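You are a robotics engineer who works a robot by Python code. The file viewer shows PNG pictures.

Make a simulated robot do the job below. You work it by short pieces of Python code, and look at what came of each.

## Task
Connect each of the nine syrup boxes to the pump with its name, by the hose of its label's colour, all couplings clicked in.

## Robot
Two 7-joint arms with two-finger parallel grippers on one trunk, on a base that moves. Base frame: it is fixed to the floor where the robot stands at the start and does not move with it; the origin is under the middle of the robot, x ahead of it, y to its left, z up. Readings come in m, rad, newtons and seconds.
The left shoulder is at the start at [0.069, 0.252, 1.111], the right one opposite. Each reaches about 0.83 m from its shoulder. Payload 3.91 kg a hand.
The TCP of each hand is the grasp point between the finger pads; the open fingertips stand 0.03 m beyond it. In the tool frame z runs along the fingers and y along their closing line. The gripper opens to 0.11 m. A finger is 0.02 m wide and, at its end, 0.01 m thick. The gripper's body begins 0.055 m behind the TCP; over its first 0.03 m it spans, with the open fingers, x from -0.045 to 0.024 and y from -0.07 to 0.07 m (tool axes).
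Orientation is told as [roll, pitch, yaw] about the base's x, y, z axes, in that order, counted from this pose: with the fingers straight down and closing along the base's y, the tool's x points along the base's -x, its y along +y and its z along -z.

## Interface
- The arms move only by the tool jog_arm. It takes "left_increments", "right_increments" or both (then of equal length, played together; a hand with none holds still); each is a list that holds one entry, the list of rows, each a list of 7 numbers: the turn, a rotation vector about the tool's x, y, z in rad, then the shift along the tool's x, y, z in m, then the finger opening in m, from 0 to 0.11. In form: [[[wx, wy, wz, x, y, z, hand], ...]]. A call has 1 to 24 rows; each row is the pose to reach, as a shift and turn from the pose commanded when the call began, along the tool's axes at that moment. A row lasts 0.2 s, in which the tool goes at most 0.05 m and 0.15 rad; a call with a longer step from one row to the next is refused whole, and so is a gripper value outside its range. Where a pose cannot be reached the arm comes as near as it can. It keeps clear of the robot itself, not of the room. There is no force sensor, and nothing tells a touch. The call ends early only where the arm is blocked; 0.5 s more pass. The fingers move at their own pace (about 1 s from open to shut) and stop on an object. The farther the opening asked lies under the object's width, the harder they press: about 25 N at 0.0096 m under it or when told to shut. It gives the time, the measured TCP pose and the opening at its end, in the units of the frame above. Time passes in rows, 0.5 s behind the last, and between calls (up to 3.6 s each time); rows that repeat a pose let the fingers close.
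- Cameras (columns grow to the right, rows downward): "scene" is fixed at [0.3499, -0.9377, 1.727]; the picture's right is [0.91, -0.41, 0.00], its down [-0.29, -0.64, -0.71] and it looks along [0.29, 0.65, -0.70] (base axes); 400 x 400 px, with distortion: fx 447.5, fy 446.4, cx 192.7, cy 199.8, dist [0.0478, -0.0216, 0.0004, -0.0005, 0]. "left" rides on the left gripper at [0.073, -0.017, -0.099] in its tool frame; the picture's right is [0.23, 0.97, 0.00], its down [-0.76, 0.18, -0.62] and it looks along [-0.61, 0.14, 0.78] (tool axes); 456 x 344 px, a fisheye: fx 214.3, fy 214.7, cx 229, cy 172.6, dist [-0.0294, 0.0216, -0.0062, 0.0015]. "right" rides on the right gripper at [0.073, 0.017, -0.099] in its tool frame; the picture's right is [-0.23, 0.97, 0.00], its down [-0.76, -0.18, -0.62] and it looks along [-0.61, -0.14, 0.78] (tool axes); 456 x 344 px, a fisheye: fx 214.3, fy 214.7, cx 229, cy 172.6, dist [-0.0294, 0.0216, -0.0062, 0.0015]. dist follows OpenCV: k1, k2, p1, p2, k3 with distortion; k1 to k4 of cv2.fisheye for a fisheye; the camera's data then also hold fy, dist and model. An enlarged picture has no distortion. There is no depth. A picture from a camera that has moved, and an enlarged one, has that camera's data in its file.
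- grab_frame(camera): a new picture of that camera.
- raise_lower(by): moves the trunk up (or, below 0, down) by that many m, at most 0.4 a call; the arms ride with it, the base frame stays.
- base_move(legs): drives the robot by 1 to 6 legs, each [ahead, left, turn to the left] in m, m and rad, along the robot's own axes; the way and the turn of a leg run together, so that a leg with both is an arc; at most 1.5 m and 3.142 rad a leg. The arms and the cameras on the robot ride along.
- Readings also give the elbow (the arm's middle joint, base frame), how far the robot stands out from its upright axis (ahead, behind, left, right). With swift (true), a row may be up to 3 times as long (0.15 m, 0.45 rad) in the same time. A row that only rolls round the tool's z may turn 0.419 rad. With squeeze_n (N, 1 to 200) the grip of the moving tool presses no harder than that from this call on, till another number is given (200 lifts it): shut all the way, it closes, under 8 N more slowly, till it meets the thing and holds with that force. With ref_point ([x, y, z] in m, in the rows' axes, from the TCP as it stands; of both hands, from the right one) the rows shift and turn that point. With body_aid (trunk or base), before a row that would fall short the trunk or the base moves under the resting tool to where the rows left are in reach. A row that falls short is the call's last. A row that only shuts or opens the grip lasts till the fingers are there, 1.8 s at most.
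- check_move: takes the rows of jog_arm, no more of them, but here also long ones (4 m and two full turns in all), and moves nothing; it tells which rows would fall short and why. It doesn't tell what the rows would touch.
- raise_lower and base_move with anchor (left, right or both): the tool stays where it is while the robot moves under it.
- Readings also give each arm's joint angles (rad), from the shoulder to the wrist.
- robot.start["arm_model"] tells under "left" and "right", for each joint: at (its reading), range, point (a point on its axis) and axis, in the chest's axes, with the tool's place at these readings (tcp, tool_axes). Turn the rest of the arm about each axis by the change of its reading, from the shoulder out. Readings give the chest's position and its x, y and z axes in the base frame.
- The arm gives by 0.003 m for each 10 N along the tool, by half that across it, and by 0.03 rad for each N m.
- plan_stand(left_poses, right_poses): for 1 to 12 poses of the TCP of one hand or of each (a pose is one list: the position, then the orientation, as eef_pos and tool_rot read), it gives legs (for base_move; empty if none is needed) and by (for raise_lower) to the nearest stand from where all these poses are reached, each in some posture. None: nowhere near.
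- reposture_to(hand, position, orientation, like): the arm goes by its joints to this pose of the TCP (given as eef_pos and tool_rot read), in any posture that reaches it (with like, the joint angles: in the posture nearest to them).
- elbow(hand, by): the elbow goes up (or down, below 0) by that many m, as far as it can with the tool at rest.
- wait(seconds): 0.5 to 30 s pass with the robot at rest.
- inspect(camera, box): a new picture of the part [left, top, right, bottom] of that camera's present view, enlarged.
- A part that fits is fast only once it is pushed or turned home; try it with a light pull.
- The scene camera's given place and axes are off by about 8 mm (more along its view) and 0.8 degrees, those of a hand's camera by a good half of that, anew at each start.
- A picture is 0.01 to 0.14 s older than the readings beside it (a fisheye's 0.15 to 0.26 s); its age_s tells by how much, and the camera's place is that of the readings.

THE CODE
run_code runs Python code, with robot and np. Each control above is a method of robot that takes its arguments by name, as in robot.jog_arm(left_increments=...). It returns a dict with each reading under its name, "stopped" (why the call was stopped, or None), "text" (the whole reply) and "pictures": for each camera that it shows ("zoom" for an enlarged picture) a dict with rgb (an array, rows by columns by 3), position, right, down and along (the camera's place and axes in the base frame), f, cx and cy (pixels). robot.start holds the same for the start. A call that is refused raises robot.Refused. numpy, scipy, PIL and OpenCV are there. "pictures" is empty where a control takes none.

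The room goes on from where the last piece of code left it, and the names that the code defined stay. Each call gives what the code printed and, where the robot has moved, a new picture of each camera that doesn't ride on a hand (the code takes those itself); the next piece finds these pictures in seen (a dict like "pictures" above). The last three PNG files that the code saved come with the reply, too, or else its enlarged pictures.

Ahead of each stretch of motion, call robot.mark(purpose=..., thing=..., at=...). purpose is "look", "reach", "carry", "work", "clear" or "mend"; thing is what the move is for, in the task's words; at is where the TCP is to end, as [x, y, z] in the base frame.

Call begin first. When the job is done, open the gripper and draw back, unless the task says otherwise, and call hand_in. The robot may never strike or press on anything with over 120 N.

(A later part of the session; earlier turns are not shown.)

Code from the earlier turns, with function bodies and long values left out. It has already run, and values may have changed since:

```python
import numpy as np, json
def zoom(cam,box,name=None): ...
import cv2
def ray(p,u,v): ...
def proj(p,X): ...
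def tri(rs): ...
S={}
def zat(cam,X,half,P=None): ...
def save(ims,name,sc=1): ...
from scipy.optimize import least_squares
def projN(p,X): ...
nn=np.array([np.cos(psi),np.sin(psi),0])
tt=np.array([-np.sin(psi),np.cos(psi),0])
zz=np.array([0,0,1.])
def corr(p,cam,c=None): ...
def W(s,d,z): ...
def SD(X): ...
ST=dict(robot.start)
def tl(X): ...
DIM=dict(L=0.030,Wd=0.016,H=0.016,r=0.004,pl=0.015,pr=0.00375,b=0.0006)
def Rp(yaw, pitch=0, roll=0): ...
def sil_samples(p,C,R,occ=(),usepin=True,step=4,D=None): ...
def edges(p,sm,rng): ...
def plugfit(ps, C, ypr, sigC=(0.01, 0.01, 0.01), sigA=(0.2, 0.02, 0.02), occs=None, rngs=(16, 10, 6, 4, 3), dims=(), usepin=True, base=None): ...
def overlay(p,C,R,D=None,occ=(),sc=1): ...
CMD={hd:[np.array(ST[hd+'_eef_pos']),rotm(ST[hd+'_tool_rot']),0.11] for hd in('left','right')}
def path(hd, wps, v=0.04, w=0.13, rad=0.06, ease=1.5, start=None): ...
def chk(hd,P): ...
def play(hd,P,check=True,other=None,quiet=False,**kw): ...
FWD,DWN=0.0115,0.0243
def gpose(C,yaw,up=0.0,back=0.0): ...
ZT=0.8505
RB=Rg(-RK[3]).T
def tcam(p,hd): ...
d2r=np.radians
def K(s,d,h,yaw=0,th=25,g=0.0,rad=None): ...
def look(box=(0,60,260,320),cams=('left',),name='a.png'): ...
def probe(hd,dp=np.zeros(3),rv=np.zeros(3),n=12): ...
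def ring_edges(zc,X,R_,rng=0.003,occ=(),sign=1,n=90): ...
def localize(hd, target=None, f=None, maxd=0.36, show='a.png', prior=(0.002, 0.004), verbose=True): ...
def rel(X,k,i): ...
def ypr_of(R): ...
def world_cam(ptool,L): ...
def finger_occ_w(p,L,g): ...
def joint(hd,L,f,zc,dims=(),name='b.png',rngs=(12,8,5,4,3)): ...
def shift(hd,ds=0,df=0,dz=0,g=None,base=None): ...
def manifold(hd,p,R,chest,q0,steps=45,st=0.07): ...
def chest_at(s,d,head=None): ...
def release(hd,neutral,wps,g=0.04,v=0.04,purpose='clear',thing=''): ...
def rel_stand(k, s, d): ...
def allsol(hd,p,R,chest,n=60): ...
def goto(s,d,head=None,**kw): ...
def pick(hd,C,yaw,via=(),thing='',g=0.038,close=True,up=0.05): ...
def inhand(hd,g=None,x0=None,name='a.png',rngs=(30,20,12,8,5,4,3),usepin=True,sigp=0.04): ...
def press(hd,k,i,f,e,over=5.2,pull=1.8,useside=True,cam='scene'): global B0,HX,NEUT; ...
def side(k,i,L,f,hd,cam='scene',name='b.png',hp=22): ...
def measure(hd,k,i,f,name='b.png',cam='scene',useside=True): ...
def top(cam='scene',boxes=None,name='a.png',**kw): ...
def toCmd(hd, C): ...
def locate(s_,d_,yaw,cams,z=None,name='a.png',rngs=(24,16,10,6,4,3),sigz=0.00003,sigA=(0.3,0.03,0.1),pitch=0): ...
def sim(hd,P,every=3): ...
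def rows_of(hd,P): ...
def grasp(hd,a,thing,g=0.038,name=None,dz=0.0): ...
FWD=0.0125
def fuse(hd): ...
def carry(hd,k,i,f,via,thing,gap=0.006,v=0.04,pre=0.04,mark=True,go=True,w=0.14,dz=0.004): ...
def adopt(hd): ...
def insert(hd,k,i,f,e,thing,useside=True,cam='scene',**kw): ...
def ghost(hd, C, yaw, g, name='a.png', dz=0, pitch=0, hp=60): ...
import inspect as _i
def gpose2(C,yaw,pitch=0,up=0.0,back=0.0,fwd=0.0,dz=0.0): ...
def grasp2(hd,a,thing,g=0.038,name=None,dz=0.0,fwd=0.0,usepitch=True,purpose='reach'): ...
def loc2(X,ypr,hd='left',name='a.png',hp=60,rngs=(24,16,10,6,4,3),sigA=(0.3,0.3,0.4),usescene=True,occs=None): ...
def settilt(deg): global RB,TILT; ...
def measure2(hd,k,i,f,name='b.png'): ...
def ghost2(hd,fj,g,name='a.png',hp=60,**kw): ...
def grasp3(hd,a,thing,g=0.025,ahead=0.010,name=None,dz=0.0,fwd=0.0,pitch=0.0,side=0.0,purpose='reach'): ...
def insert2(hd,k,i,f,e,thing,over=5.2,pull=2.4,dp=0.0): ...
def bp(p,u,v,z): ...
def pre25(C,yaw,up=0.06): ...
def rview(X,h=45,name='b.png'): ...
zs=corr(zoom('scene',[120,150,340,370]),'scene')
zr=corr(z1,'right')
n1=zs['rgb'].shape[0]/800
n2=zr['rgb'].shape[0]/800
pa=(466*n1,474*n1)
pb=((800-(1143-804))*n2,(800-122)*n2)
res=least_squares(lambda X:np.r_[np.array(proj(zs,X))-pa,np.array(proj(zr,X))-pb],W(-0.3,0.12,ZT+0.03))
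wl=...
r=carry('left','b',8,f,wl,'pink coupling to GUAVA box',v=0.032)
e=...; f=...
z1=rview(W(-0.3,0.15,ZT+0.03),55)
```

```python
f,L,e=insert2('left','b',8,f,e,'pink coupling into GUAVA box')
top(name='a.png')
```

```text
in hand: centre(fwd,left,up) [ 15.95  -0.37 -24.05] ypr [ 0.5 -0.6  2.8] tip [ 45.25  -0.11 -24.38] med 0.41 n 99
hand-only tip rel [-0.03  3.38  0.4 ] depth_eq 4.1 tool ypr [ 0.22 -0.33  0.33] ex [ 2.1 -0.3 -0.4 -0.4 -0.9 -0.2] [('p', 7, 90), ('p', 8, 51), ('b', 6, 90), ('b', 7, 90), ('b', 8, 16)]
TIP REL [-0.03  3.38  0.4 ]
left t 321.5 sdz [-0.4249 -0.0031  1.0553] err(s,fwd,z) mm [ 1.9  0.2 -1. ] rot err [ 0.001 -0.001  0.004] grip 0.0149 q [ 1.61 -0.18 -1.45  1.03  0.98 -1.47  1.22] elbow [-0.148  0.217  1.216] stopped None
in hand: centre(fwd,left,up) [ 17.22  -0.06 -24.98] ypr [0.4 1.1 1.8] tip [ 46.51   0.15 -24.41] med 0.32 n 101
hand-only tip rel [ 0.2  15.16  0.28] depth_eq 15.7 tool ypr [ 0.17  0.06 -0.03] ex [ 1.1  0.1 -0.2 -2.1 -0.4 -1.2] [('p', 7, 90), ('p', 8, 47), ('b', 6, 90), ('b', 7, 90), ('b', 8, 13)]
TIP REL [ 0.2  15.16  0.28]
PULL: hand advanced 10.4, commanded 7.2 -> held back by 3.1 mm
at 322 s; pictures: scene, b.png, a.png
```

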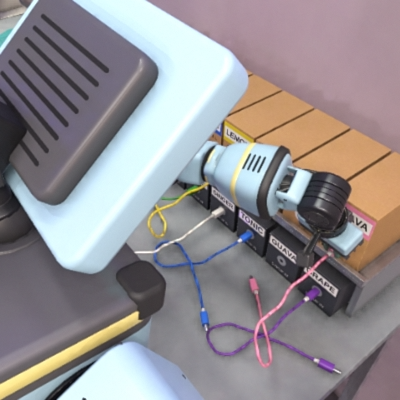

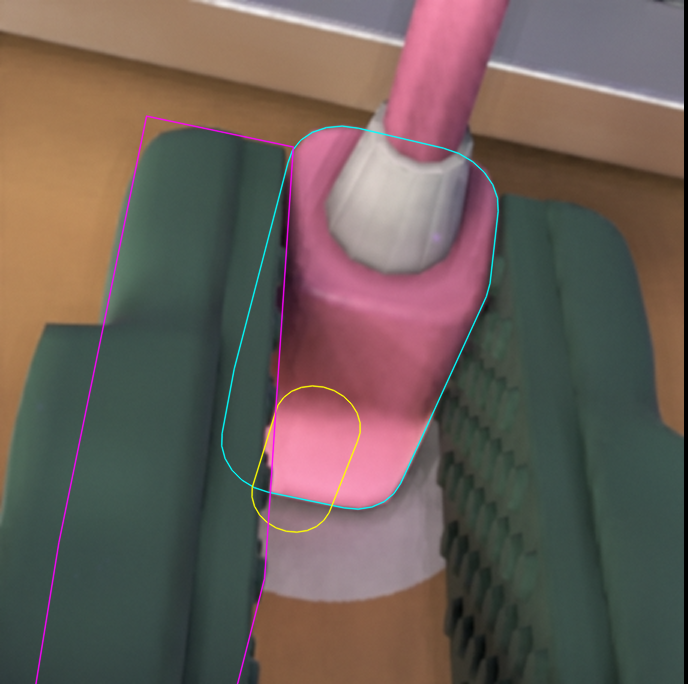

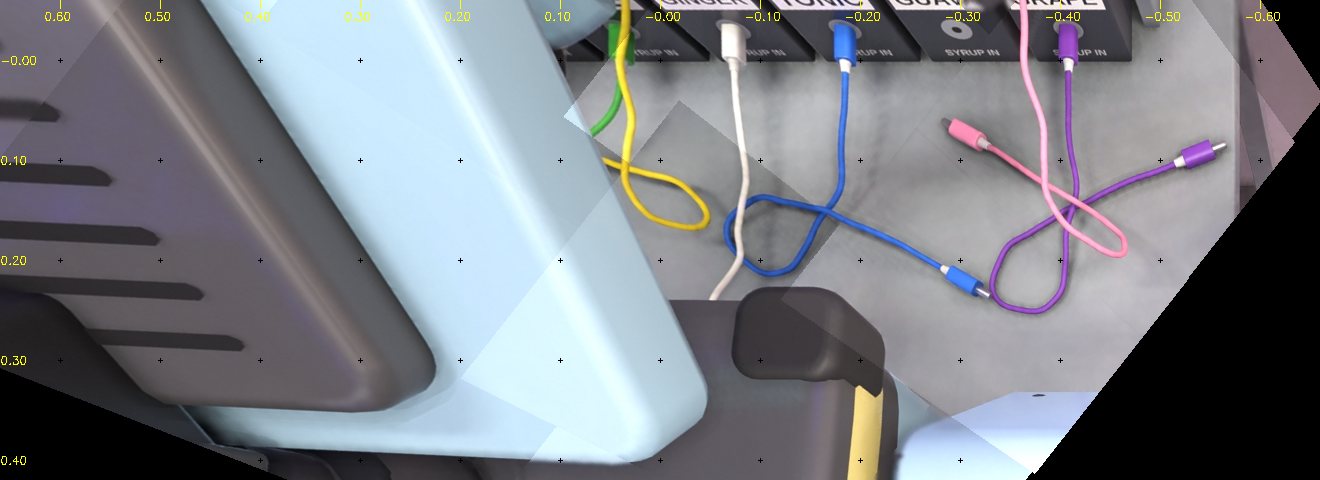

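```python
S['scene']=robot.grab_frame(camera='scene')['pictures']['scene']
ak=locate(-0.307,0.075,57,['scene'],name='b.png',sigA=(0.3,0.08,0.3),sigz=0.001)[0]
zs=corr(zoom('scene',[220,250,350,380]),'scene');S['right']=robot.grab_frame(camera='right')['pictures']['right']
Fr=fuse('right');zr=world_cam(tcam(zat('right',W(-0.4,0.12,ZT+0.07),60,P=corr(S['right'],'right')),'right'),Fr)
def pinkmask(im):
    h=cv2.cvtColor(im,cv2.COLOR_RGB2HSV).astype(int);return ((h[...,0]>160)&(h[...,0]<178)&(h[...,1]>70)&(h[...,2]>110))
ms=pinkmask(zs['rgb']);mr=pinkmask(zr['rgb'])
g_=np.mgrid[-0.50:-0.28:0.003,0.0:0.28:0.003,0.0:0.2:0.003].reshape(3,-1).T
X=W(0,0,ZT)+g_[:,:1]*tt-g_[:,1:2]*nn+g_[:,2:]*zz
def inm(p,m):
    uv=projN(p,X).round().astype(int);ok=(uv[:,0]>=0)&(uv[:,0]<m.shape[1])&(uv[:,1]>=0)&(uv[:,1]<m.shape[0]);o=np.zeros(len(X),bool);o[ok]=m[uv[ok,1],uv[ok,0]];return o
sel=g_[inm(zs,ms)&inm(zr,mr)]
for d0 in np.arange(0,0.28,0.02):
    q=sel[(sel[:,1]>=d0)&(sel[:,1]<d0+0.02)]
    for nm,qq in(('hi',q[q[:,2]>0.04]),('lo',q[q[:,2]<=0.04])):
        if len(qq): print(nm,qq.mean(0).round(3),qq.std(0).round(3),len(qq))
save([zs['rgb'],zr['rgb'][::-1,::-1]],'a.png',sc=1.4)
pg,Rq=gpose(ak['C'],ak['ypr'][0]);print('camera at grasp',SD(pg+Rq@[0.073,-0.017,-0.099])-[0,0,ZT])
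```

```text
scene plug [-0.3093  0.0768  0.8585] ypr [60.2 -3.1 -8.2] med 0.10 n 104
no rings
lo [-0.305  0.072  0.008] [0.009 0.005 0.006] 244
lo [-0.326  0.088  0.014] [0.012 0.006 0.008] 191
hi [-0.377  0.116  0.109] [0.037 0.006 0.035] 12
lo [-0.359  0.109  0.015] [0.009 0.006 0.007] 100
hi [-0.358  0.13   0.102] [0.02  0.005 0.019] 93
lo [-0.388  0.129  0.018] [0.008 0.006 0.007] 68
hi [-0.376  0.149  0.116] [0.016 0.006 0.005] 40
lo [-0.411  0.15   0.022] [0.013 0.006 0.01 ] 77
hi [-0.419  0.171  0.105] [0.02  0.005 0.037] 43
lo [-0.425  0.169  0.024] [0.016 0.005 0.013] 53
hi [-0.449  0.189  0.085] [0.018 0.006 0.043] 71
lo [-0.428  0.188  0.029] [0.006 0.005 0.006] 39
hi [-0.462  0.211  0.086] [0.014 0.006 0.037] 127
hi [-0.475  0.23   0.103] [0.013 0.005 0.021] 270
hi [-0.494  0.241  0.125] [0.005 0.003 0.013] 24
camera at grasp [-0.4223  0.1219  0.0911]
at 322 s; pictures: b.png, a.png
```

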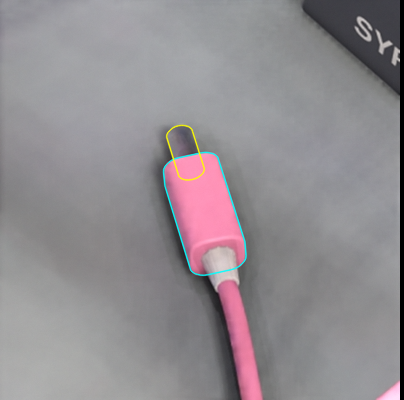

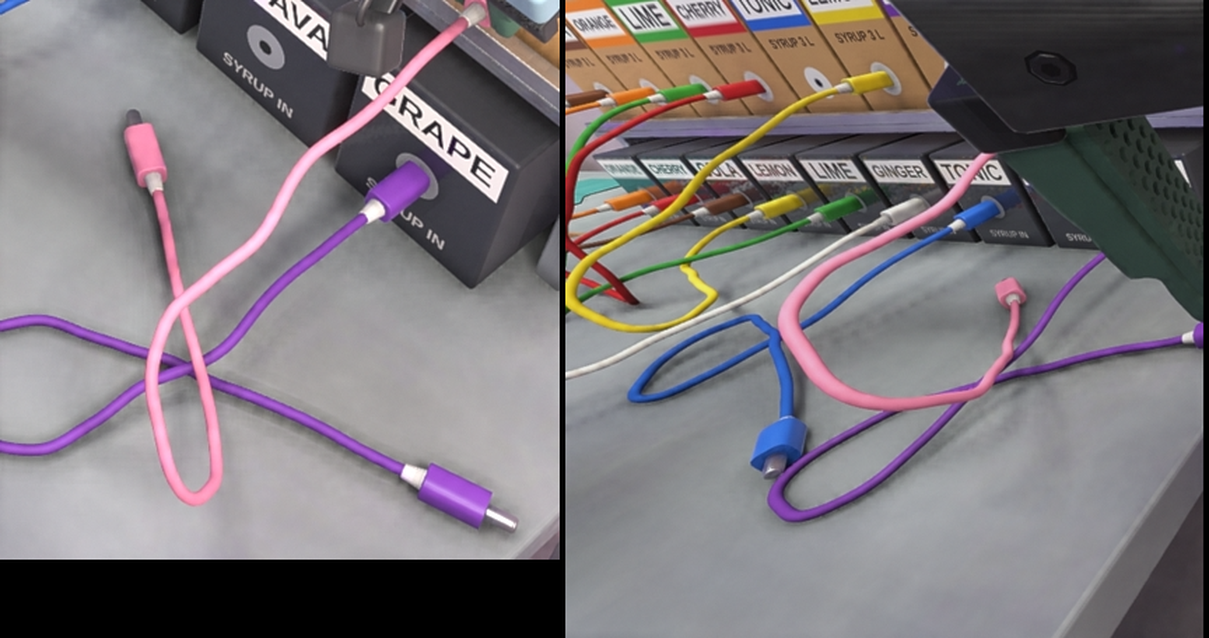

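```python
adopt('left');NEUT=shift('left',df=2.0)
pu,Ru=gpose(ak['C'],ak['ypr'][0],up=0.035,back=0.002)
wps=[K(-0.385,0.05,0.255,0,g=0.038,rad=0.03),K(-0.30,0.09,0.23,5,g=0.038,rad=0.05),K(-0.303,0.095,0.095,28,g=0.038,rad=0.025),(pu,Ru,0.036)]
r=release('left',NEUT,wps,g=0.038,purpose='reach',thing='free pink coupling',v=0.035)
s_,d_,_=SD(ak['C'])
a=locate(s_,d_,np.degrees(ak['ypr'][0]),['left'],name='b.png',sigA=(0.3,0.05,0.3),rngs=(16,10,6,4,3))[0]
look((200,200,360,360),cams=('left',),name='a.png')
```

```text
ring-localized, shift [-0.2  2.  -1.1]
left t 325.5 sdz [-0.3237  0.0851  0.921 ] err(s,fwd,z) mm [-1.8 -1.1  3.2] rot err [0.002 0.005 0.001] grip 0.0362 q [ 1.31 -0.05 -1.48  1.26  0.81 -1.84  2.31] elbow [-0.108  0.232  1.116] stopped None
ring-localized, shift [-1.9  0.4  0.2]
left plug [-0.3052  0.0781  0.8585] ypr [ 56.8  -3.  -20.3] med 0.43 n 128
at 326 s; pictures: scene, b.png, a.png
```

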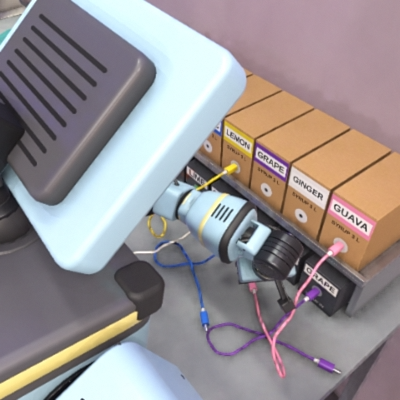

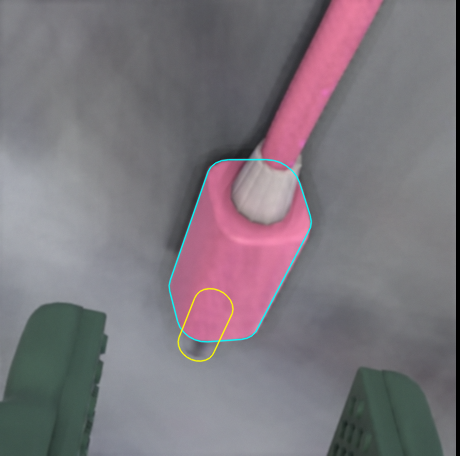

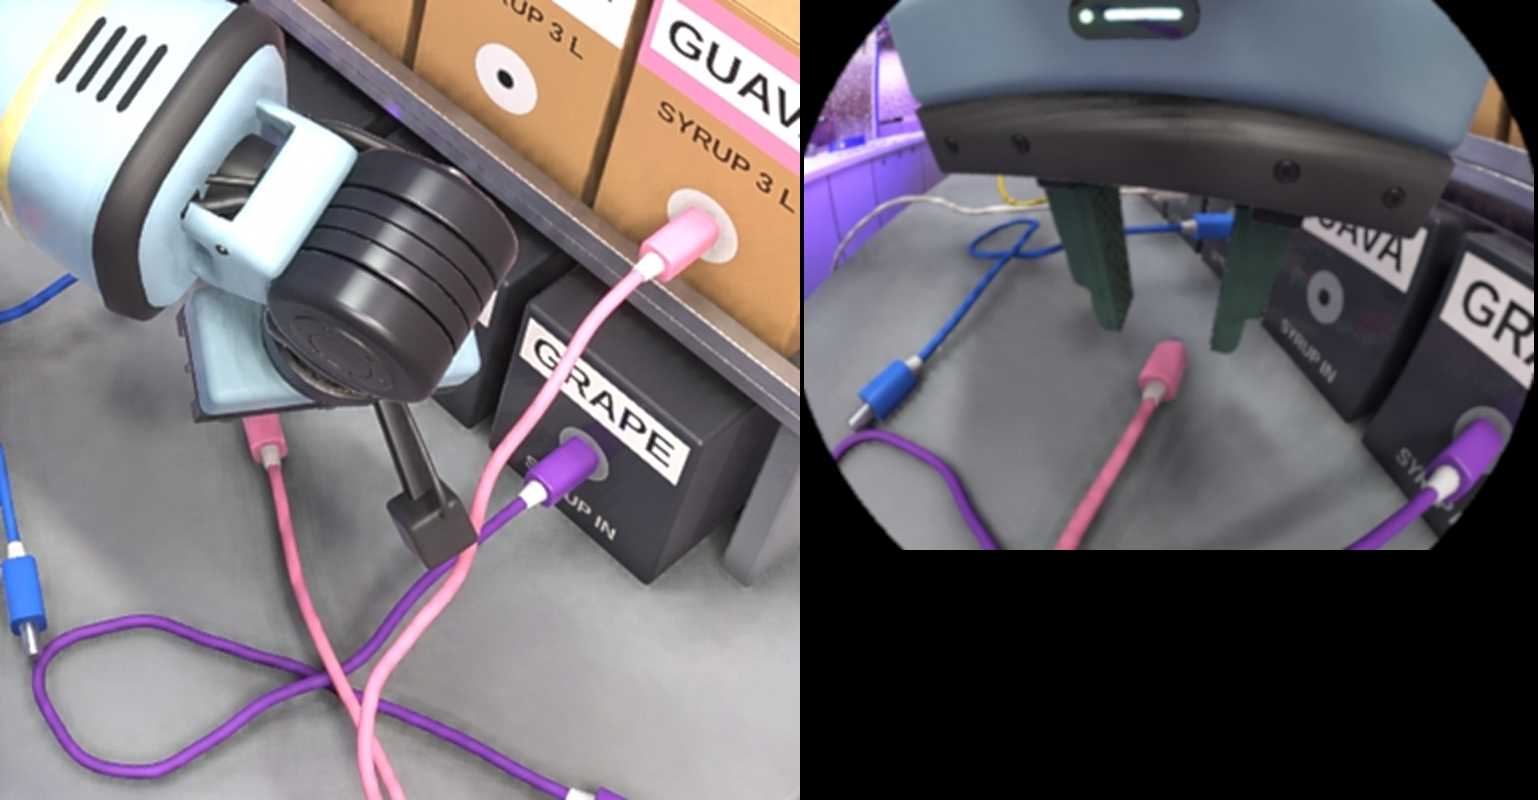

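```python
adopt('left');pg,Rq=gpose(a['C']+0.0004*zz,a['ypr'][0])
P=path('left',[(pg+0.012*zz,Rq,0.036,0.008),(pg,Rq,0.036)],v=0.02,ease=1.3)
robot.mark(purpose='reach',thing='free pink coupling',at=list(map(float,pg)))
r=play('left',P)
s_,d_,_=SD(a['C'])
a2=locate(s_-0.001,d_,57,['left'],name='b.png',sigA=(0.3,0.05,0.3),rngs=(24,16,10,6,4,3))[0]
F=fuse('left');print(((a2['C']-F['p'])@Rp(a['ypr'][0])*1e3).round(1))
```

```text
left t 326.8 sdz [-0.3167  0.0841  0.883 ] err(s,fwd,z) mm [-1.1  0.8 -0.2] rot err [-0.001  0.002  0.005] grip 0.0362 q [ 1.27 -0.04 -1.54  1.23  0.78 -1.75  2.27] elbow [-0.101  0.239  1.101] stopped None
left plug [-0.3037  0.076   0.8585] ypr [59.3  0.9  5.2] med 0.35 n 141
[ 15.2   0.  -24.6]
at 327 s; pictures: scene, b.png
```

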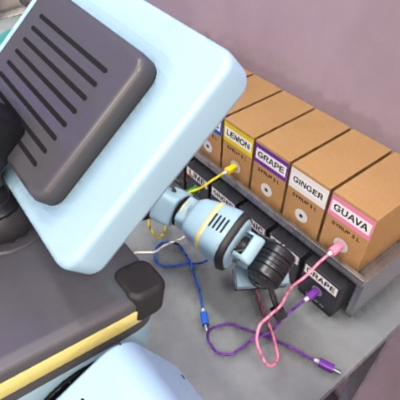

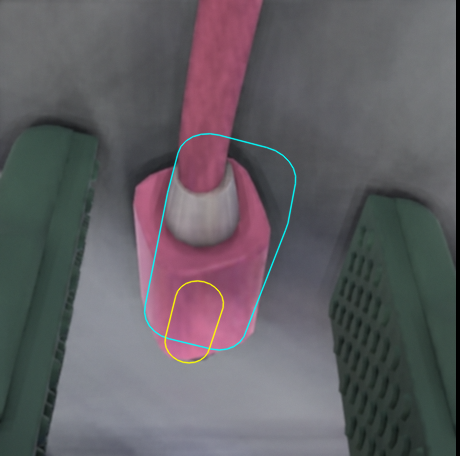

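```python
def multi(hd,X,yaws,offs=(0,),rolls=(0,),lats=(0,),name='b.png',hp=45,pitch=-3,sigz=0.001):
    F=fuse(hd);p=world_cam(tcam(zat(hd,X,hp,P=corr(S[hd],hd)),hd),F);best=[]
    for y in yaws:
        for o in offs:
            for ro in rolls:
                for la in lats:
                    X0=X+Rp(d2r(y))@[o,la,0]
                    ff=plugfit([p],X0,[d2r(y),d2r(pitch),d2r(ro)],sigC=(0.015,0.015,sigz),sigA=(0.3,0.08,0.3),rngs=(12,8,5,4,3))
                    sm=sil_samples(p,ff['C'],ff['R'],(),True,D=DIM);E,N,w=edges(p,sm,2)
                    gx=cv2.GaussianBlur(p['rgb'].astype(np.float32),(0,0),1)
                    a_=cv2.remap(gx,(E+2*N)[:,0:1].astype(np.float32),(E+2*N)[:,1:2].astype(np.float32),cv2.INTER_LINEAR);b_=cv2.remap(gx,(E-2*N)[:,0:1].astype(np.float32),(E-2*N)[:,1:2].astype(np.float32),cv2.INTER_LINEAR)
                    best.append((np.linalg.norm(a_-b_,axis=-1).mean(),ff))
    best.sort(key=lambda t:-t[0])
    for sc,ff in best[:3]: print('%.1f'%sc,SD(ff['C']),np.degrees(ff['ypr']).round(1),'med %.2f'%ff['med'])
    ff=best[0][1];save([overlay(p,ff['C'],ff['R'])],name,sc=1.4);return ff
a2=multi('left',a2['C']+0.001*zz,[66,74],offs=(0,0.004),rolls=(-30,-15),lats=(0.002,))
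F=fuse('left');print(((a2['C']-F['p'])@Rp(a['ypr'][0])*1e3).round(1))
```

```text
31.7 [-0.2998  0.0737  0.8593] [ 59.1  -6.8 -27.1] med 0.24
30.6 [-0.3046  0.0763  0.8602] [ 71.2  -7.4 -38.4] med 0.46
30.3 [-0.3018  0.0753  0.8601] [ 57.   -4.6 -27.9] med 0.41
[ 19.7   0.2 -23.8]
at 327 s; pictures: b.png
```

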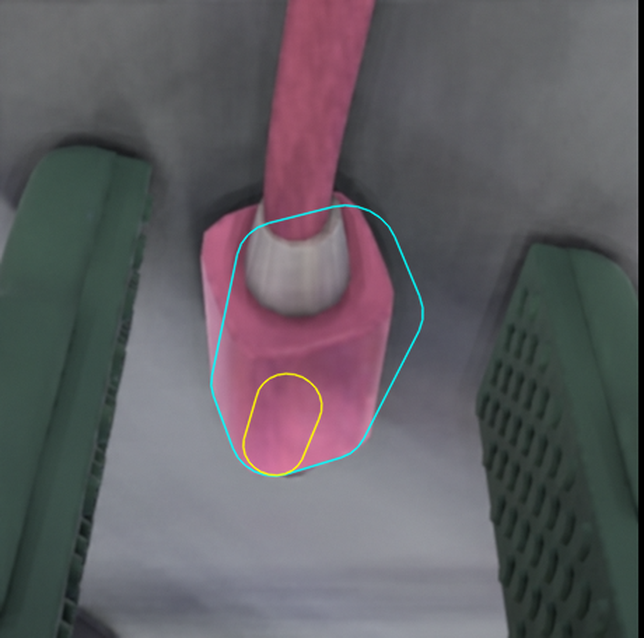

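```python
a2=multi('left',W(-0.302,0.075,ZT+0.0098),[66,72],offs=(0,0.003),rolls=(-32,),lats=(-0.002,-0.004),pitch=-6)
F=fuse('left');print(((a2['C']-F['p'])@Rp(a['ypr'][0])*1e3).round(1))
look((200,200,360,360),cams=('left',),name='a.png')
```

```text
76.8 [-0.3035  0.0738  0.8608] [ 66.1  -6.1 -25.1] med 0.15
76.8 [-0.3035  0.0738  0.8608] [ 66.1  -6.1 -25.1] med 0.15
76.8 [-0.3035  0.0738  0.8608] [ 66.1  -6.1 -25.1] med 0.15
[ 16.6  -1.7 -22.3]
at 327 s; pictures: b.png, a.png
```

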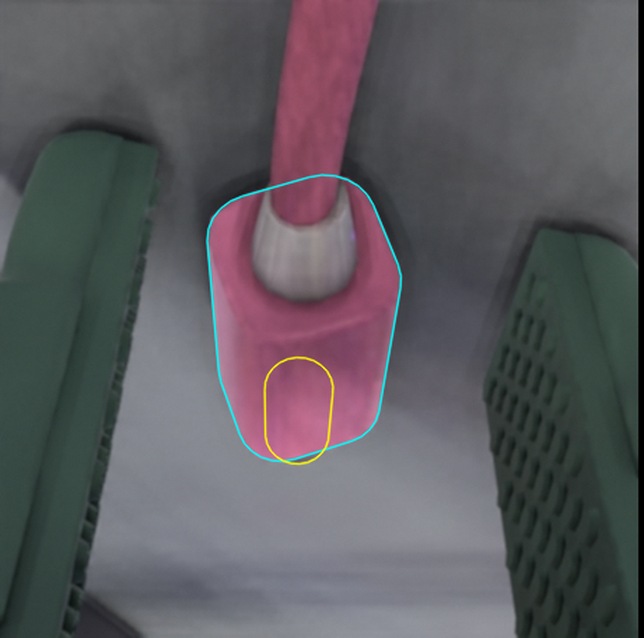

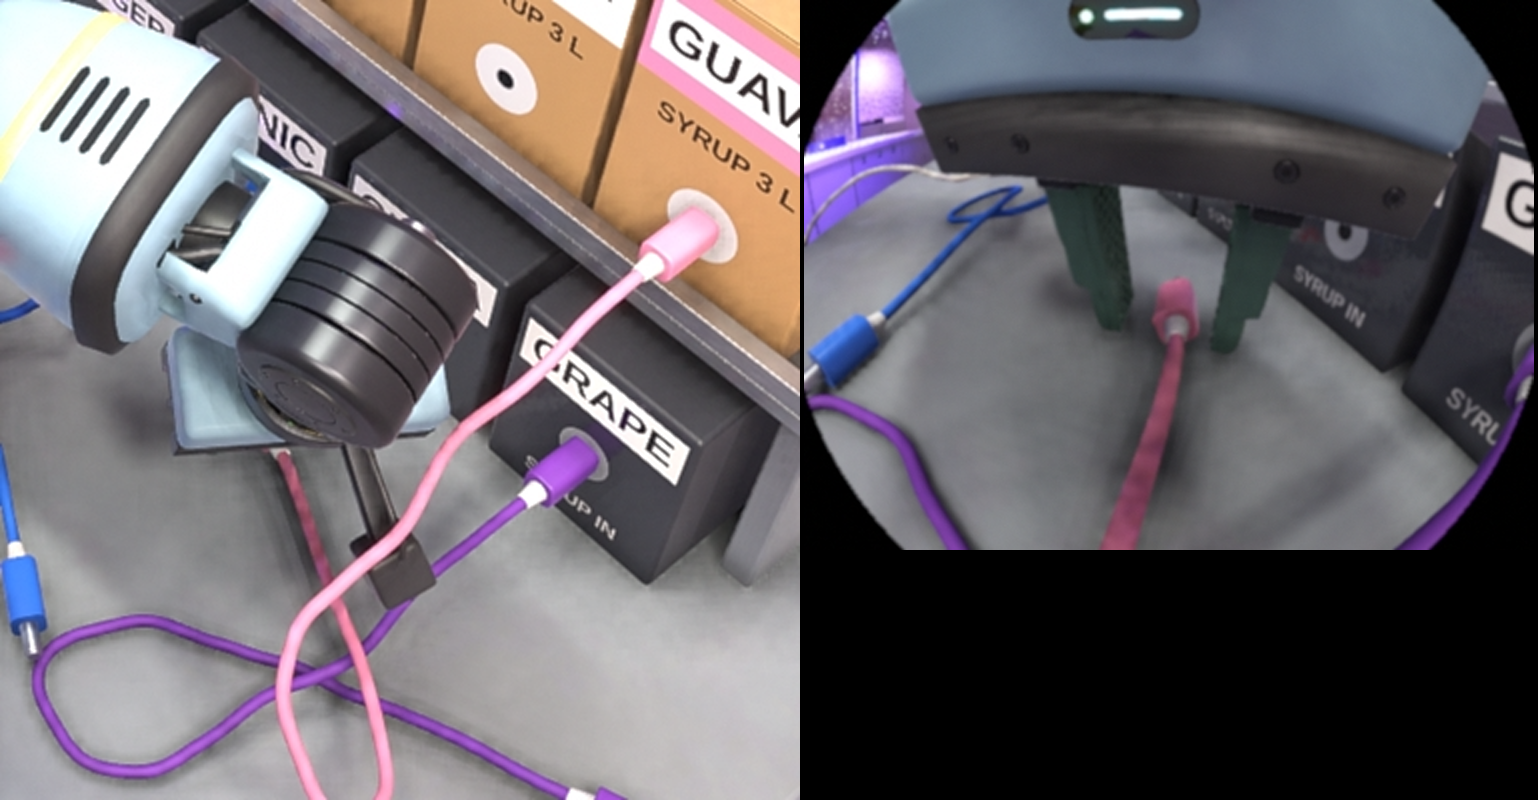

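```python
adopt('left');pg,Rq=gpose2(a2['C'],d2r(60),d2r(-4.5),dz=-0.0008)
print(SD(pg),SD(CMD['left'][0]))
r=play('left',[(pg,Rq,0.034),(pg,Rq,0.034),(pg,Rq,0.0)],check=False)
S['left']=robot.grab_frame(camera='left')['pictures']['left']
f=inhand('left',x0=dict(C=RB@np.array([FWD,0,-DWN+0.0008]),ypr=[0,d2r(-1.5),d2r(-20)]),name='c.png',rngs=(20,12,8,5,4,3))
```

```text
[-0.3126  0.0791  0.8852] [-0.3164  0.0843  0.8831]
left t 328.2 sdz [-0.3122  0.08    0.8856] err(s,fwd,z) mm [ 0.4 -0.8  0.4] rot err [ 0.004 -0.002  0.003] grip 0.0162 q [ 1.26 -0.01 -1.48  1.23  0.82 -1.73  2.27] elbow [-0.091  0.241  1.102] stopped None
in hand: centre(fwd,left,up) [ 11.96  -0.19 -23.17] ypr [  0.3  -2.8 -20. ] tip [ 41.22  -0.05 -24.62] med 0.41 n 108
at 328 s; pictures: scene, c.png
```

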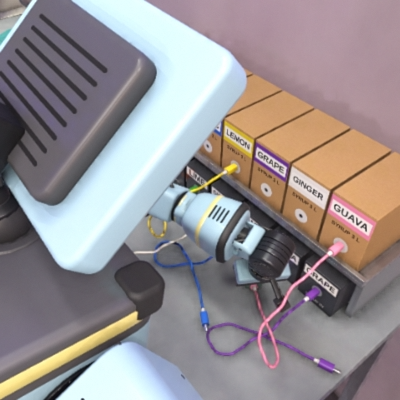

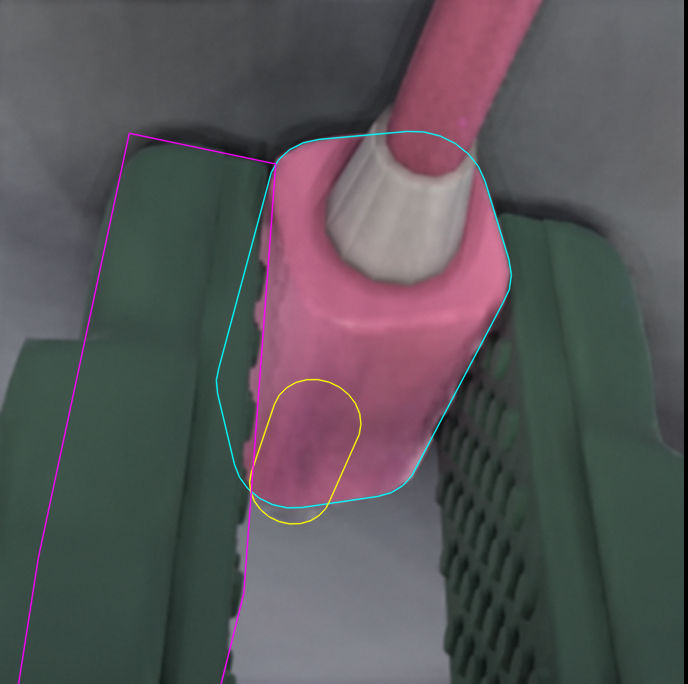

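```python
settilt(27);f['ypr']=np.array(f['ypr'])+[0,d2r(2),0]
via=[K(-0.315,0.088,0.055,36,23,rad=0.015)]
r=carry('left','p',7,f,via,'pink coupling to GUAVA pump',v=0.025,pre=0.025,dz=0.001)
if r is not None and ST['left_grip_width']>0.013: f,L,e=measure('left','p',7,f,useside=False)
look((180,200,380,400),cams=('left',),name='a.png')
```

```text
11 rows
left t 330.6 sdz [-0.318   0.0466  0.9237] err(s,fwd,z) mm [-0.5  1.5  0.7] rot err [-0.001  0.004  0.005] grip 0.0162 q [ 1.42  0.18 -1.64  1.53  0.79 -1.36  1.46] elbow [-0.028  0.222  1.146] stopped None
cam-derived err (s,fwd,z) [-1.49  0.03 -1.49] [-0.0011  0.0075  0.007 ]
in hand: centre(fwd,left,up) [ 13.    -0.17 -22.92] ypr [  0.5  -0.7 -19.8] tip [ 42.29   0.07 -23.26] med 0.41 n 110
hand-only tip rel [ 1.63 -8.96 -1.23] depth_eq -11.3 tool ypr [ 0.31 -0.43  0.04] ex [ 3.4 -0.1 -2.6  0.1 -1.4  0.5] [('p', 5, 65), ('p', 6, 63), ('p', 7, 31), ('p', 7, 13), ('p', 8, 60)]
TIP REL [ 1.63 -8.96 -1.23]
at 331 s; pictures: scene, b.png, a.png
```

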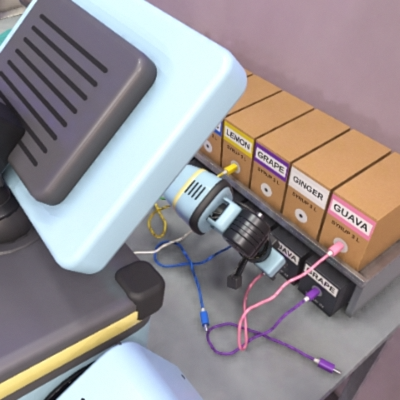

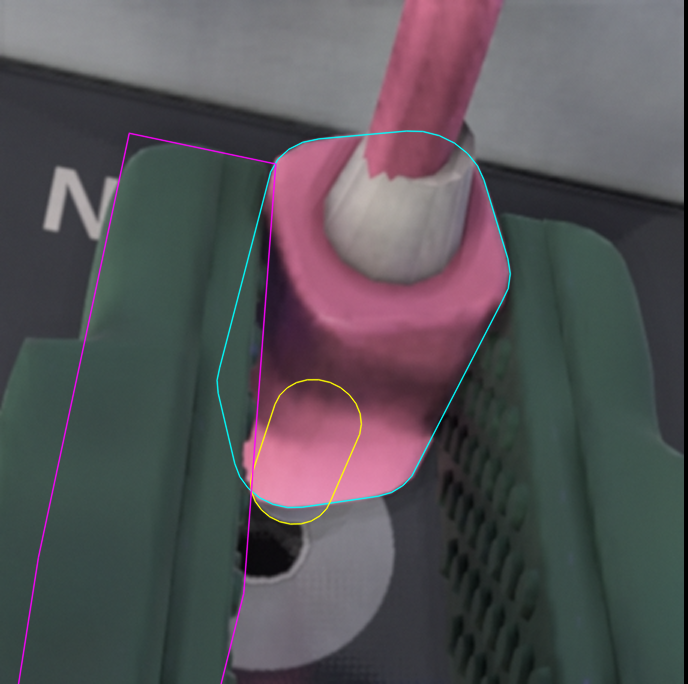

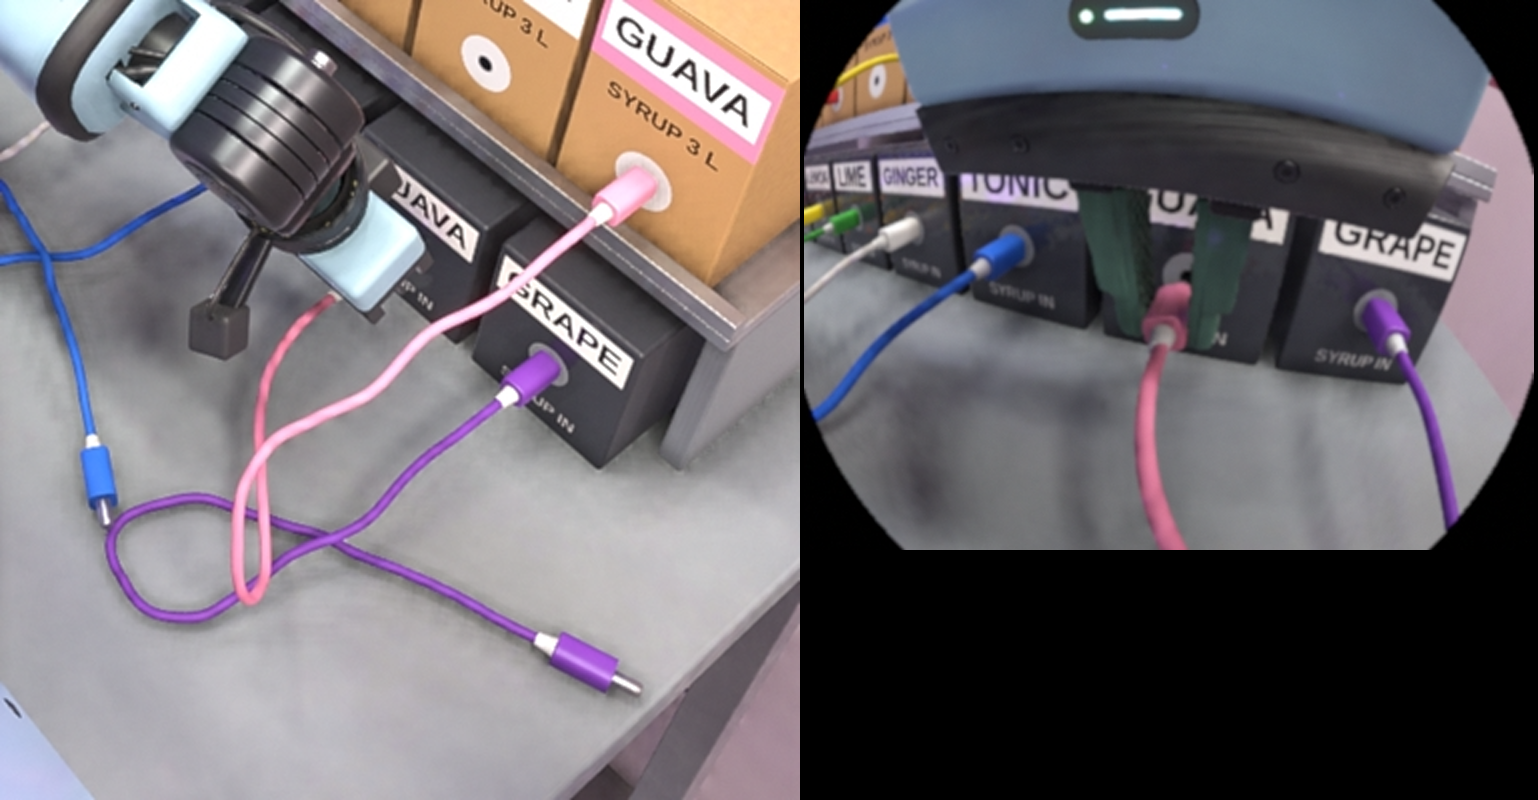

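```python
f,L,e=insert2('left','p',7,f,e,'pink coupling into GUAVA pump')
top(name='a.png')
```

```text
in hand: centre(fwd,left,up) [ 13.8   -0.06 -23.4 ] ypr [  0.1   0.1 -20.1] tip [ 43.1    0.01 -23.33] med 0.45 n 108
hand-only tip rel [-0.06  8.62 -0.18] depth_eq 8.3 tool ypr [ 0.28 -0.35  0.17] ex [ 2.3 -0.3 -1.6  0.3  1.5 -1.1] [('p', 5, 66), ('p', 6, 64), ('p', 7, 20), ('p', 8, 61)]
TIP REL [-0.06  8.62 -0.18]
left t 333.8 sdz [-0.3189  0.0267  0.9234] err(s,fwd,z) mm [ 0.2  1.4 -1.2] rot err [0.001 0.008 0.003] grip 0.0162 q [ 1.44  0.16 -1.64  1.44  0.82 -1.32  1.41] elbow [-0.034  0.216  1.149] stopped None
in hand: centre(fwd,left,up) [ 13.88  -0.05 -23.48] ypr [  0.1   0.2 -19.9] tip [ 43.18  -0.   -23.36] med 0.44 n 109
hand-only tip rel [ 0.02 15.59 -0.26] depth_eq 15.1 tool ypr [ 0.12 -0.43  0.18] ex [ 2.2  0.5  0.6 -0.3  0.3  0.7] [('p', 5, 66), ('p', 6, 62), ('p', 7, 18), ('p', 8, 60)]
TIP REL [ 0.02 15.59 -0.26]
PULL: hand advanced 6.9, commanded 5.0 -> held back by 1.9 mm
at 334 s; pictures: scene, b.png, a.png
```

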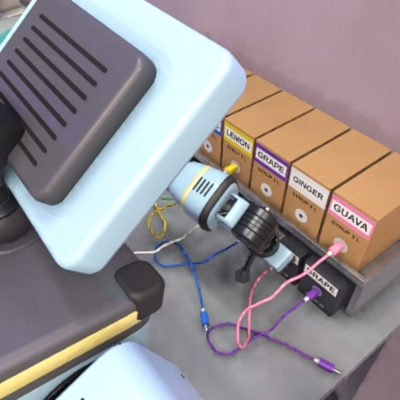

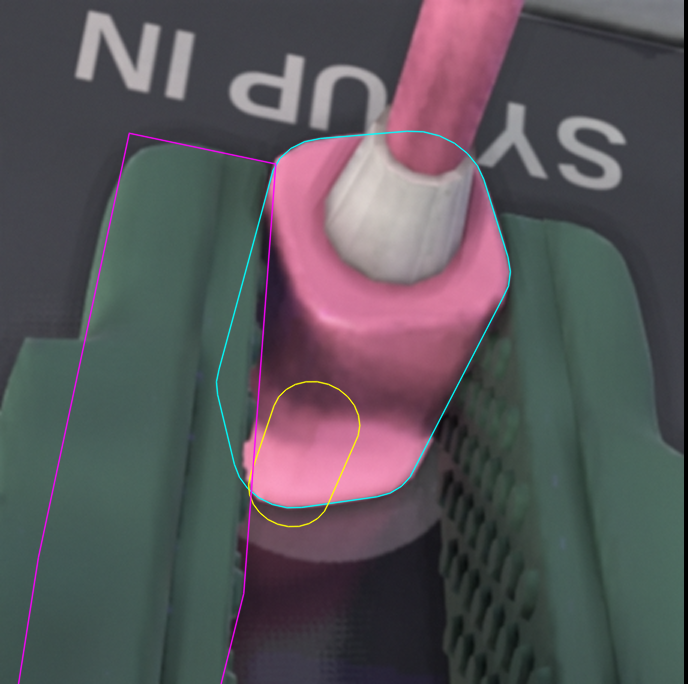

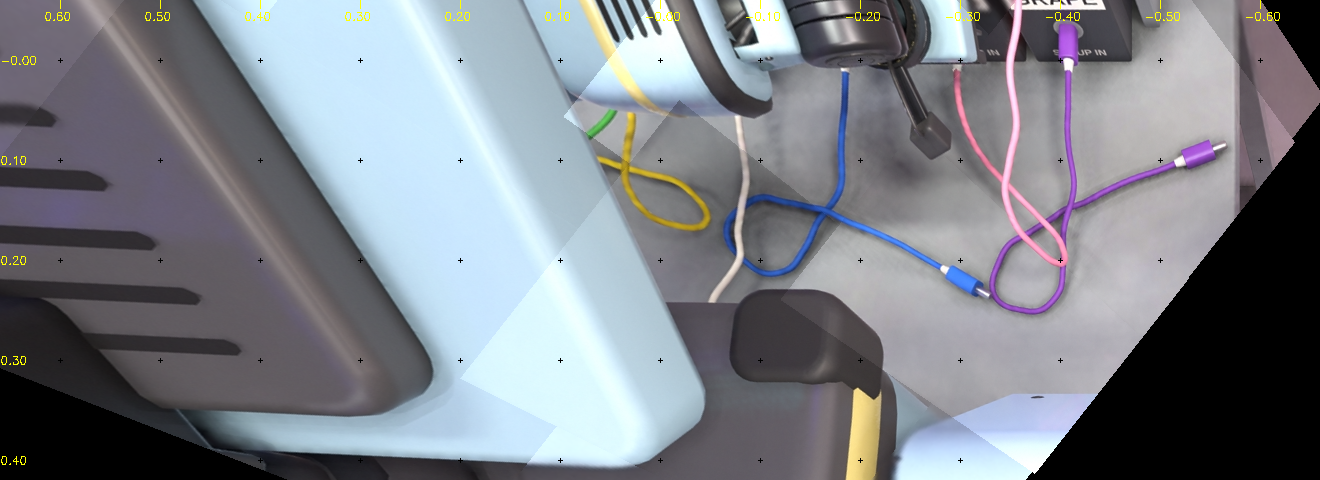

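```python
S['scene']=robot.grab_frame(camera='scene')['pictures']['scene']
ap=locate(-0.54,0.096,-66,['scene'],name='a.png',sigA=(0.3,0.05,0.3))[0]
adopt('left');NEUT=shift('left',df=1.5)
pu,Ru=gpose2(ap['C'],ap['ypr'][0],0,up=0.04,back=0.002);pg,_=gpose2(ap['C'],ap['ypr'][0])
wps=[K(-0.315,0.075,0.2,-5,g=0.038,rad=0.04),K(-0.41,0.11,0.275,-25,g=0.038,rad=0.06),K(-0.525,0.12,0.22,-35,g=0.038,rad=0.05),K(-0.53,0.11,0.10,-45,g=0.038,rad=0.025),(pu,Ru,0.038)]
P=path('left',wps+[(pg,Ru,0.038)]);print(len(P),chk('left',P));sim('left',P,2)
```

```text
scene plug [-0.5392  0.0964  0.8585] ypr [-69.9   1.1   4.8] med 0.20 n 143
ring-localized, shift [-0.2  1.6 -0.6]
18 every row is in reach
0 [ 1.45  0.18 -1.64  1.49  0.83 -1.34  1.42] 0.0 wrist [-0.32  0.12  1.1 ]
2 [ 1.55  0.23 -1.57  1.67  0.94 -1.47  1.41] 0.0 wrist [-0.31  0.14  1.18]
4 [ 1.64  0.2  -1.49  1.75  1.06 -1.55  1.35] 0.0 wrist [-0.33  0.16  1.24]
6 [ 1.7   0.07 -1.45  1.68  1.14 -1.54  1.2 ] 0.0 wrist [-0.37  0.18  1.28]
8 [ 1.69 -0.11 -1.47  1.49  1.13 -1.46  1.07] 0.0 wrist [-0.43  0.18  1.27]
10 [ 1.61 -0.25 -1.54  1.3   1.09 -1.33  0.93] 0.0 wrist [-0.47  0.18  1.22]
12 [ 1.49 -0.26 -1.63  1.2   1.04 -1.17  0.79] 0.0 wrist [-0.47  0.17  1.14]
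14 [ 1.44 -0.24 -1.65  1.12  1.13 -1.04  0.45] 0.0 wrist [-0.46  0.15  1.11]
16 [ 1.37 -0.26 -1.66  0.98  1.23 -0.94  0.07] 0.0 wrist [-0.45  0.13  1.07]
at 334 s; pictures: scene, a.png
```

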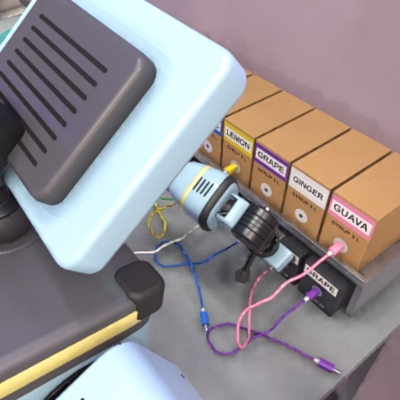

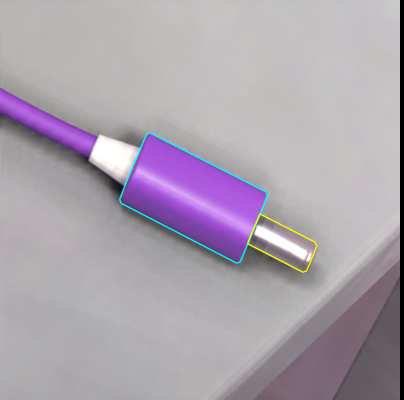

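```python
r=release('left',NEUT,wps,g=0.038,purpose='reach',thing='free purple coupling')
settilt(25)
s_,d_,_=SD(ap['C'])
fj,ph,ps,F=loc2(ap['C'],np.degrees(ap['ypr']),hp=45,name='b.png',rngs=(16,10,6,4,3))
look((180,200,380,400),cams=('left',),name='a.png')
```

```text
left t 338.2 sdz [-0.5274  0.1015  0.9236] err(s,fwd,z) mm [-1.9 -0.1  0.8] rot err [-0.     0.003 -0.   ] grip 0.0383 q [ 1.4  -0.24 -1.62  1.03  1.24 -1.    0.1 ] elbow [-0.169  0.236  1.144] stopped None
[-0.5389  0.0954  0.8568] [-69.9   1.1   1.8] 0.4829591259204067 341
at 338 s; pictures: scene, b.png, a.png
```

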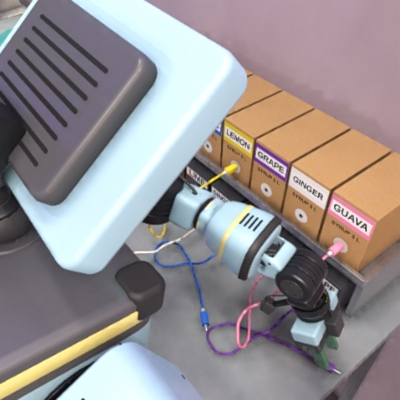

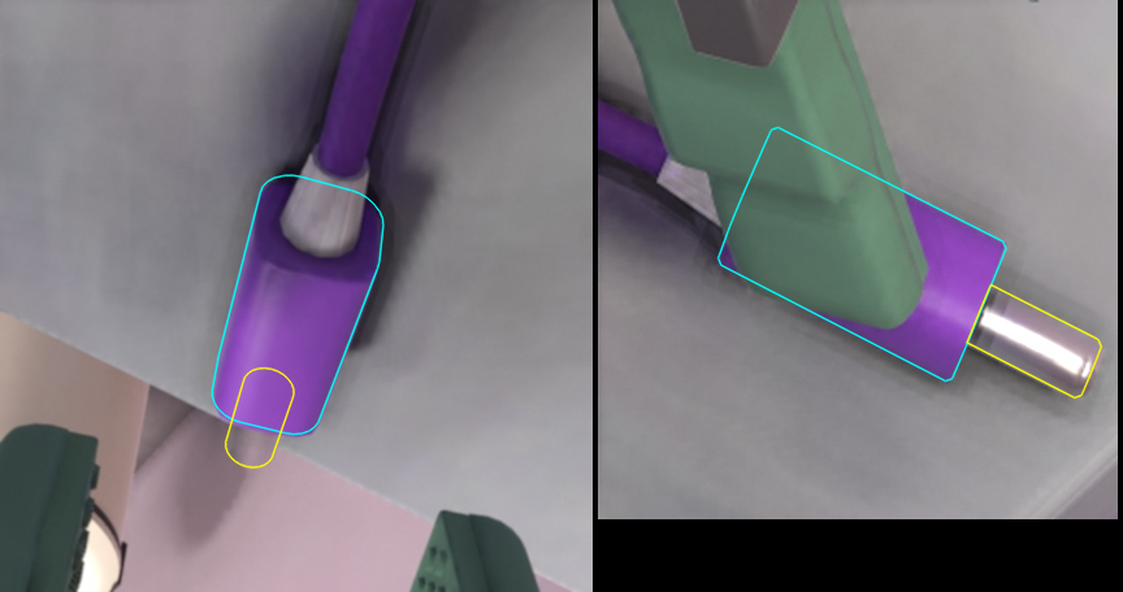

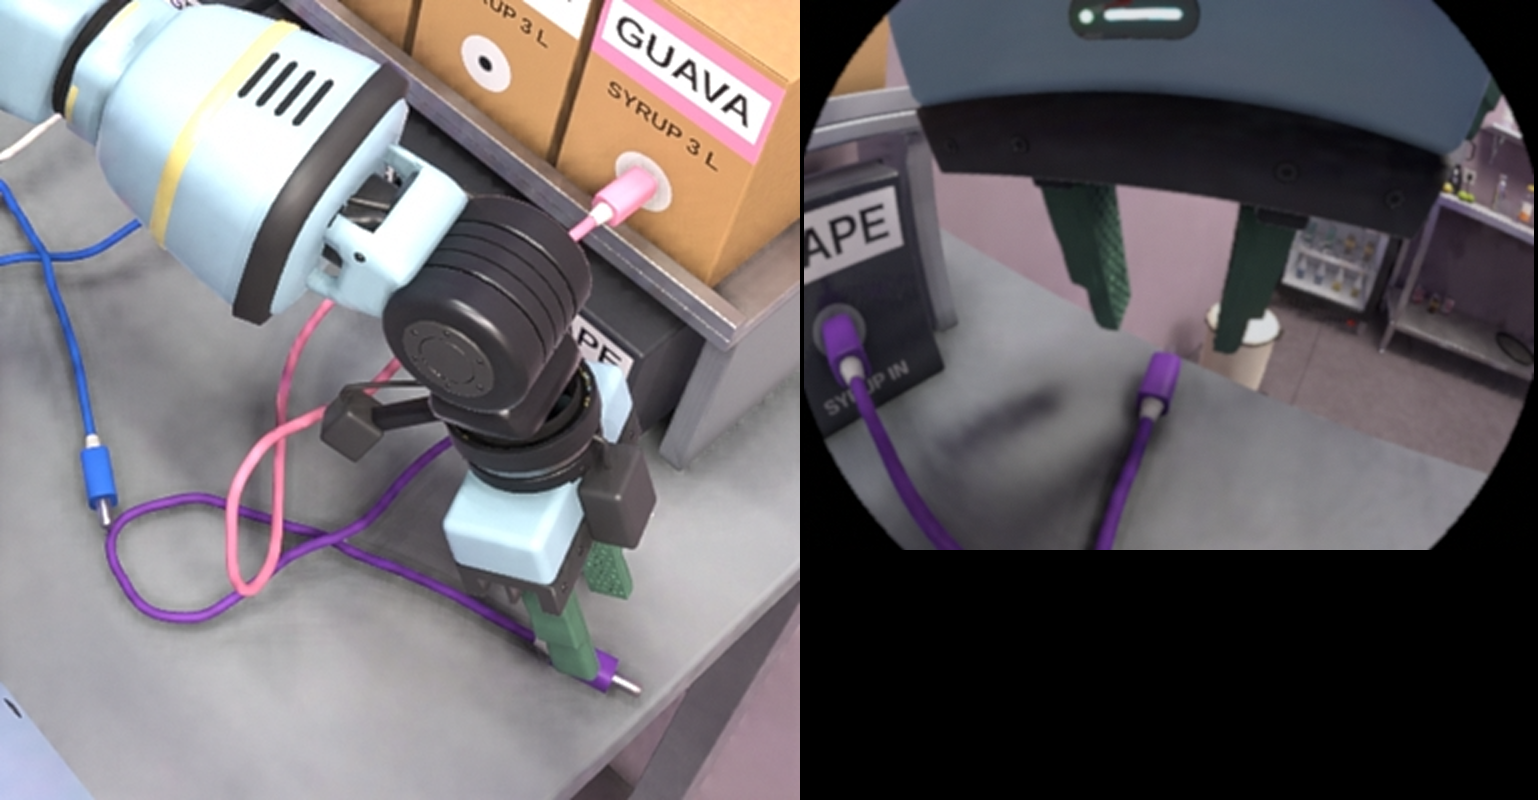

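```python
fj['C'][2]+=0.0007
f=grasp('left',fj,'free purple coupling',g=0.036,name='b.png')
via=[K(-0.515,0.16,0.065,-55,rad=0.03),K(-0.48,0.28,0.07,-62,rad=0.05),K(-0.33,0.30,0.08,-55,rad=0.06),K(-0.235,0.2,0.17,-22,rad=0.06),K(-0.213,0.11,0.215,-3,rad=0.04)]
P=carry('left','b',6,f,via,'purple coupling to GRAPE box',go=False,v=0.035)
```

```text
left t 339.8 sdz [-0.5285  0.1004  0.8833] err(s,fwd,z) mm [-1.4 -0.6  1.5] rot err [-0.     0.003 -0.001] grip 0.0148 q [ 1.33 -0.27 -1.64  0.93  1.21 -0.94  0.03] elbow [-0.179  0.249  1.127] stopped None
in hand: centre(fwd,left,up) [ 13.45  -0.31 -24.58] ypr [-0.3  0.5  1.1] tip [ 42.75  -0.47 -24.31] med 0.39 n 107
23 rows
every row is in reach
0 [ 1.34 -0.25 -1.65  1.    1.17 -0.95  0.14] 0.0 wrist [-0.45  0.14  1.06]
3 [ 1.39 -0.14 -1.72  1.51  0.92 -1.13  0.78] 0.0 wrist [-0.44  0.24  1.09]
6 [ 1.37 -0.02 -1.78  1.9   0.8  -1.25  0.98] 0.0 wrist [-0.39  0.32  1.09]
9 [ 1.39  0.25 -1.82  2.23  0.71 -1.33  1.12] 0.0 wrist [-0.29  0.34  1.1 ]
12 [ 1.46  0.48 -1.71  2.36  0.79 -1.43  1.28] 0.0 wrist [-0.23  0.31  1.15]
15 [ 1.56  0.59 -1.56  2.29  0.97 -1.52  1.39] 0.0 wrist [-0.21  0.25  1.2 ]
18 [ 1.62  0.55 -1.49  1.98  1.06 -1.55  1.39] 0.0 wrist [-0.21  0.16  1.23]
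21 [ 1.62  0.48 -1.49  1.71  1.06 -1.46  1.24] 0.0 wrist [-0.21  0.09  1.23]
at 340 s; pictures: scene, b.png
```

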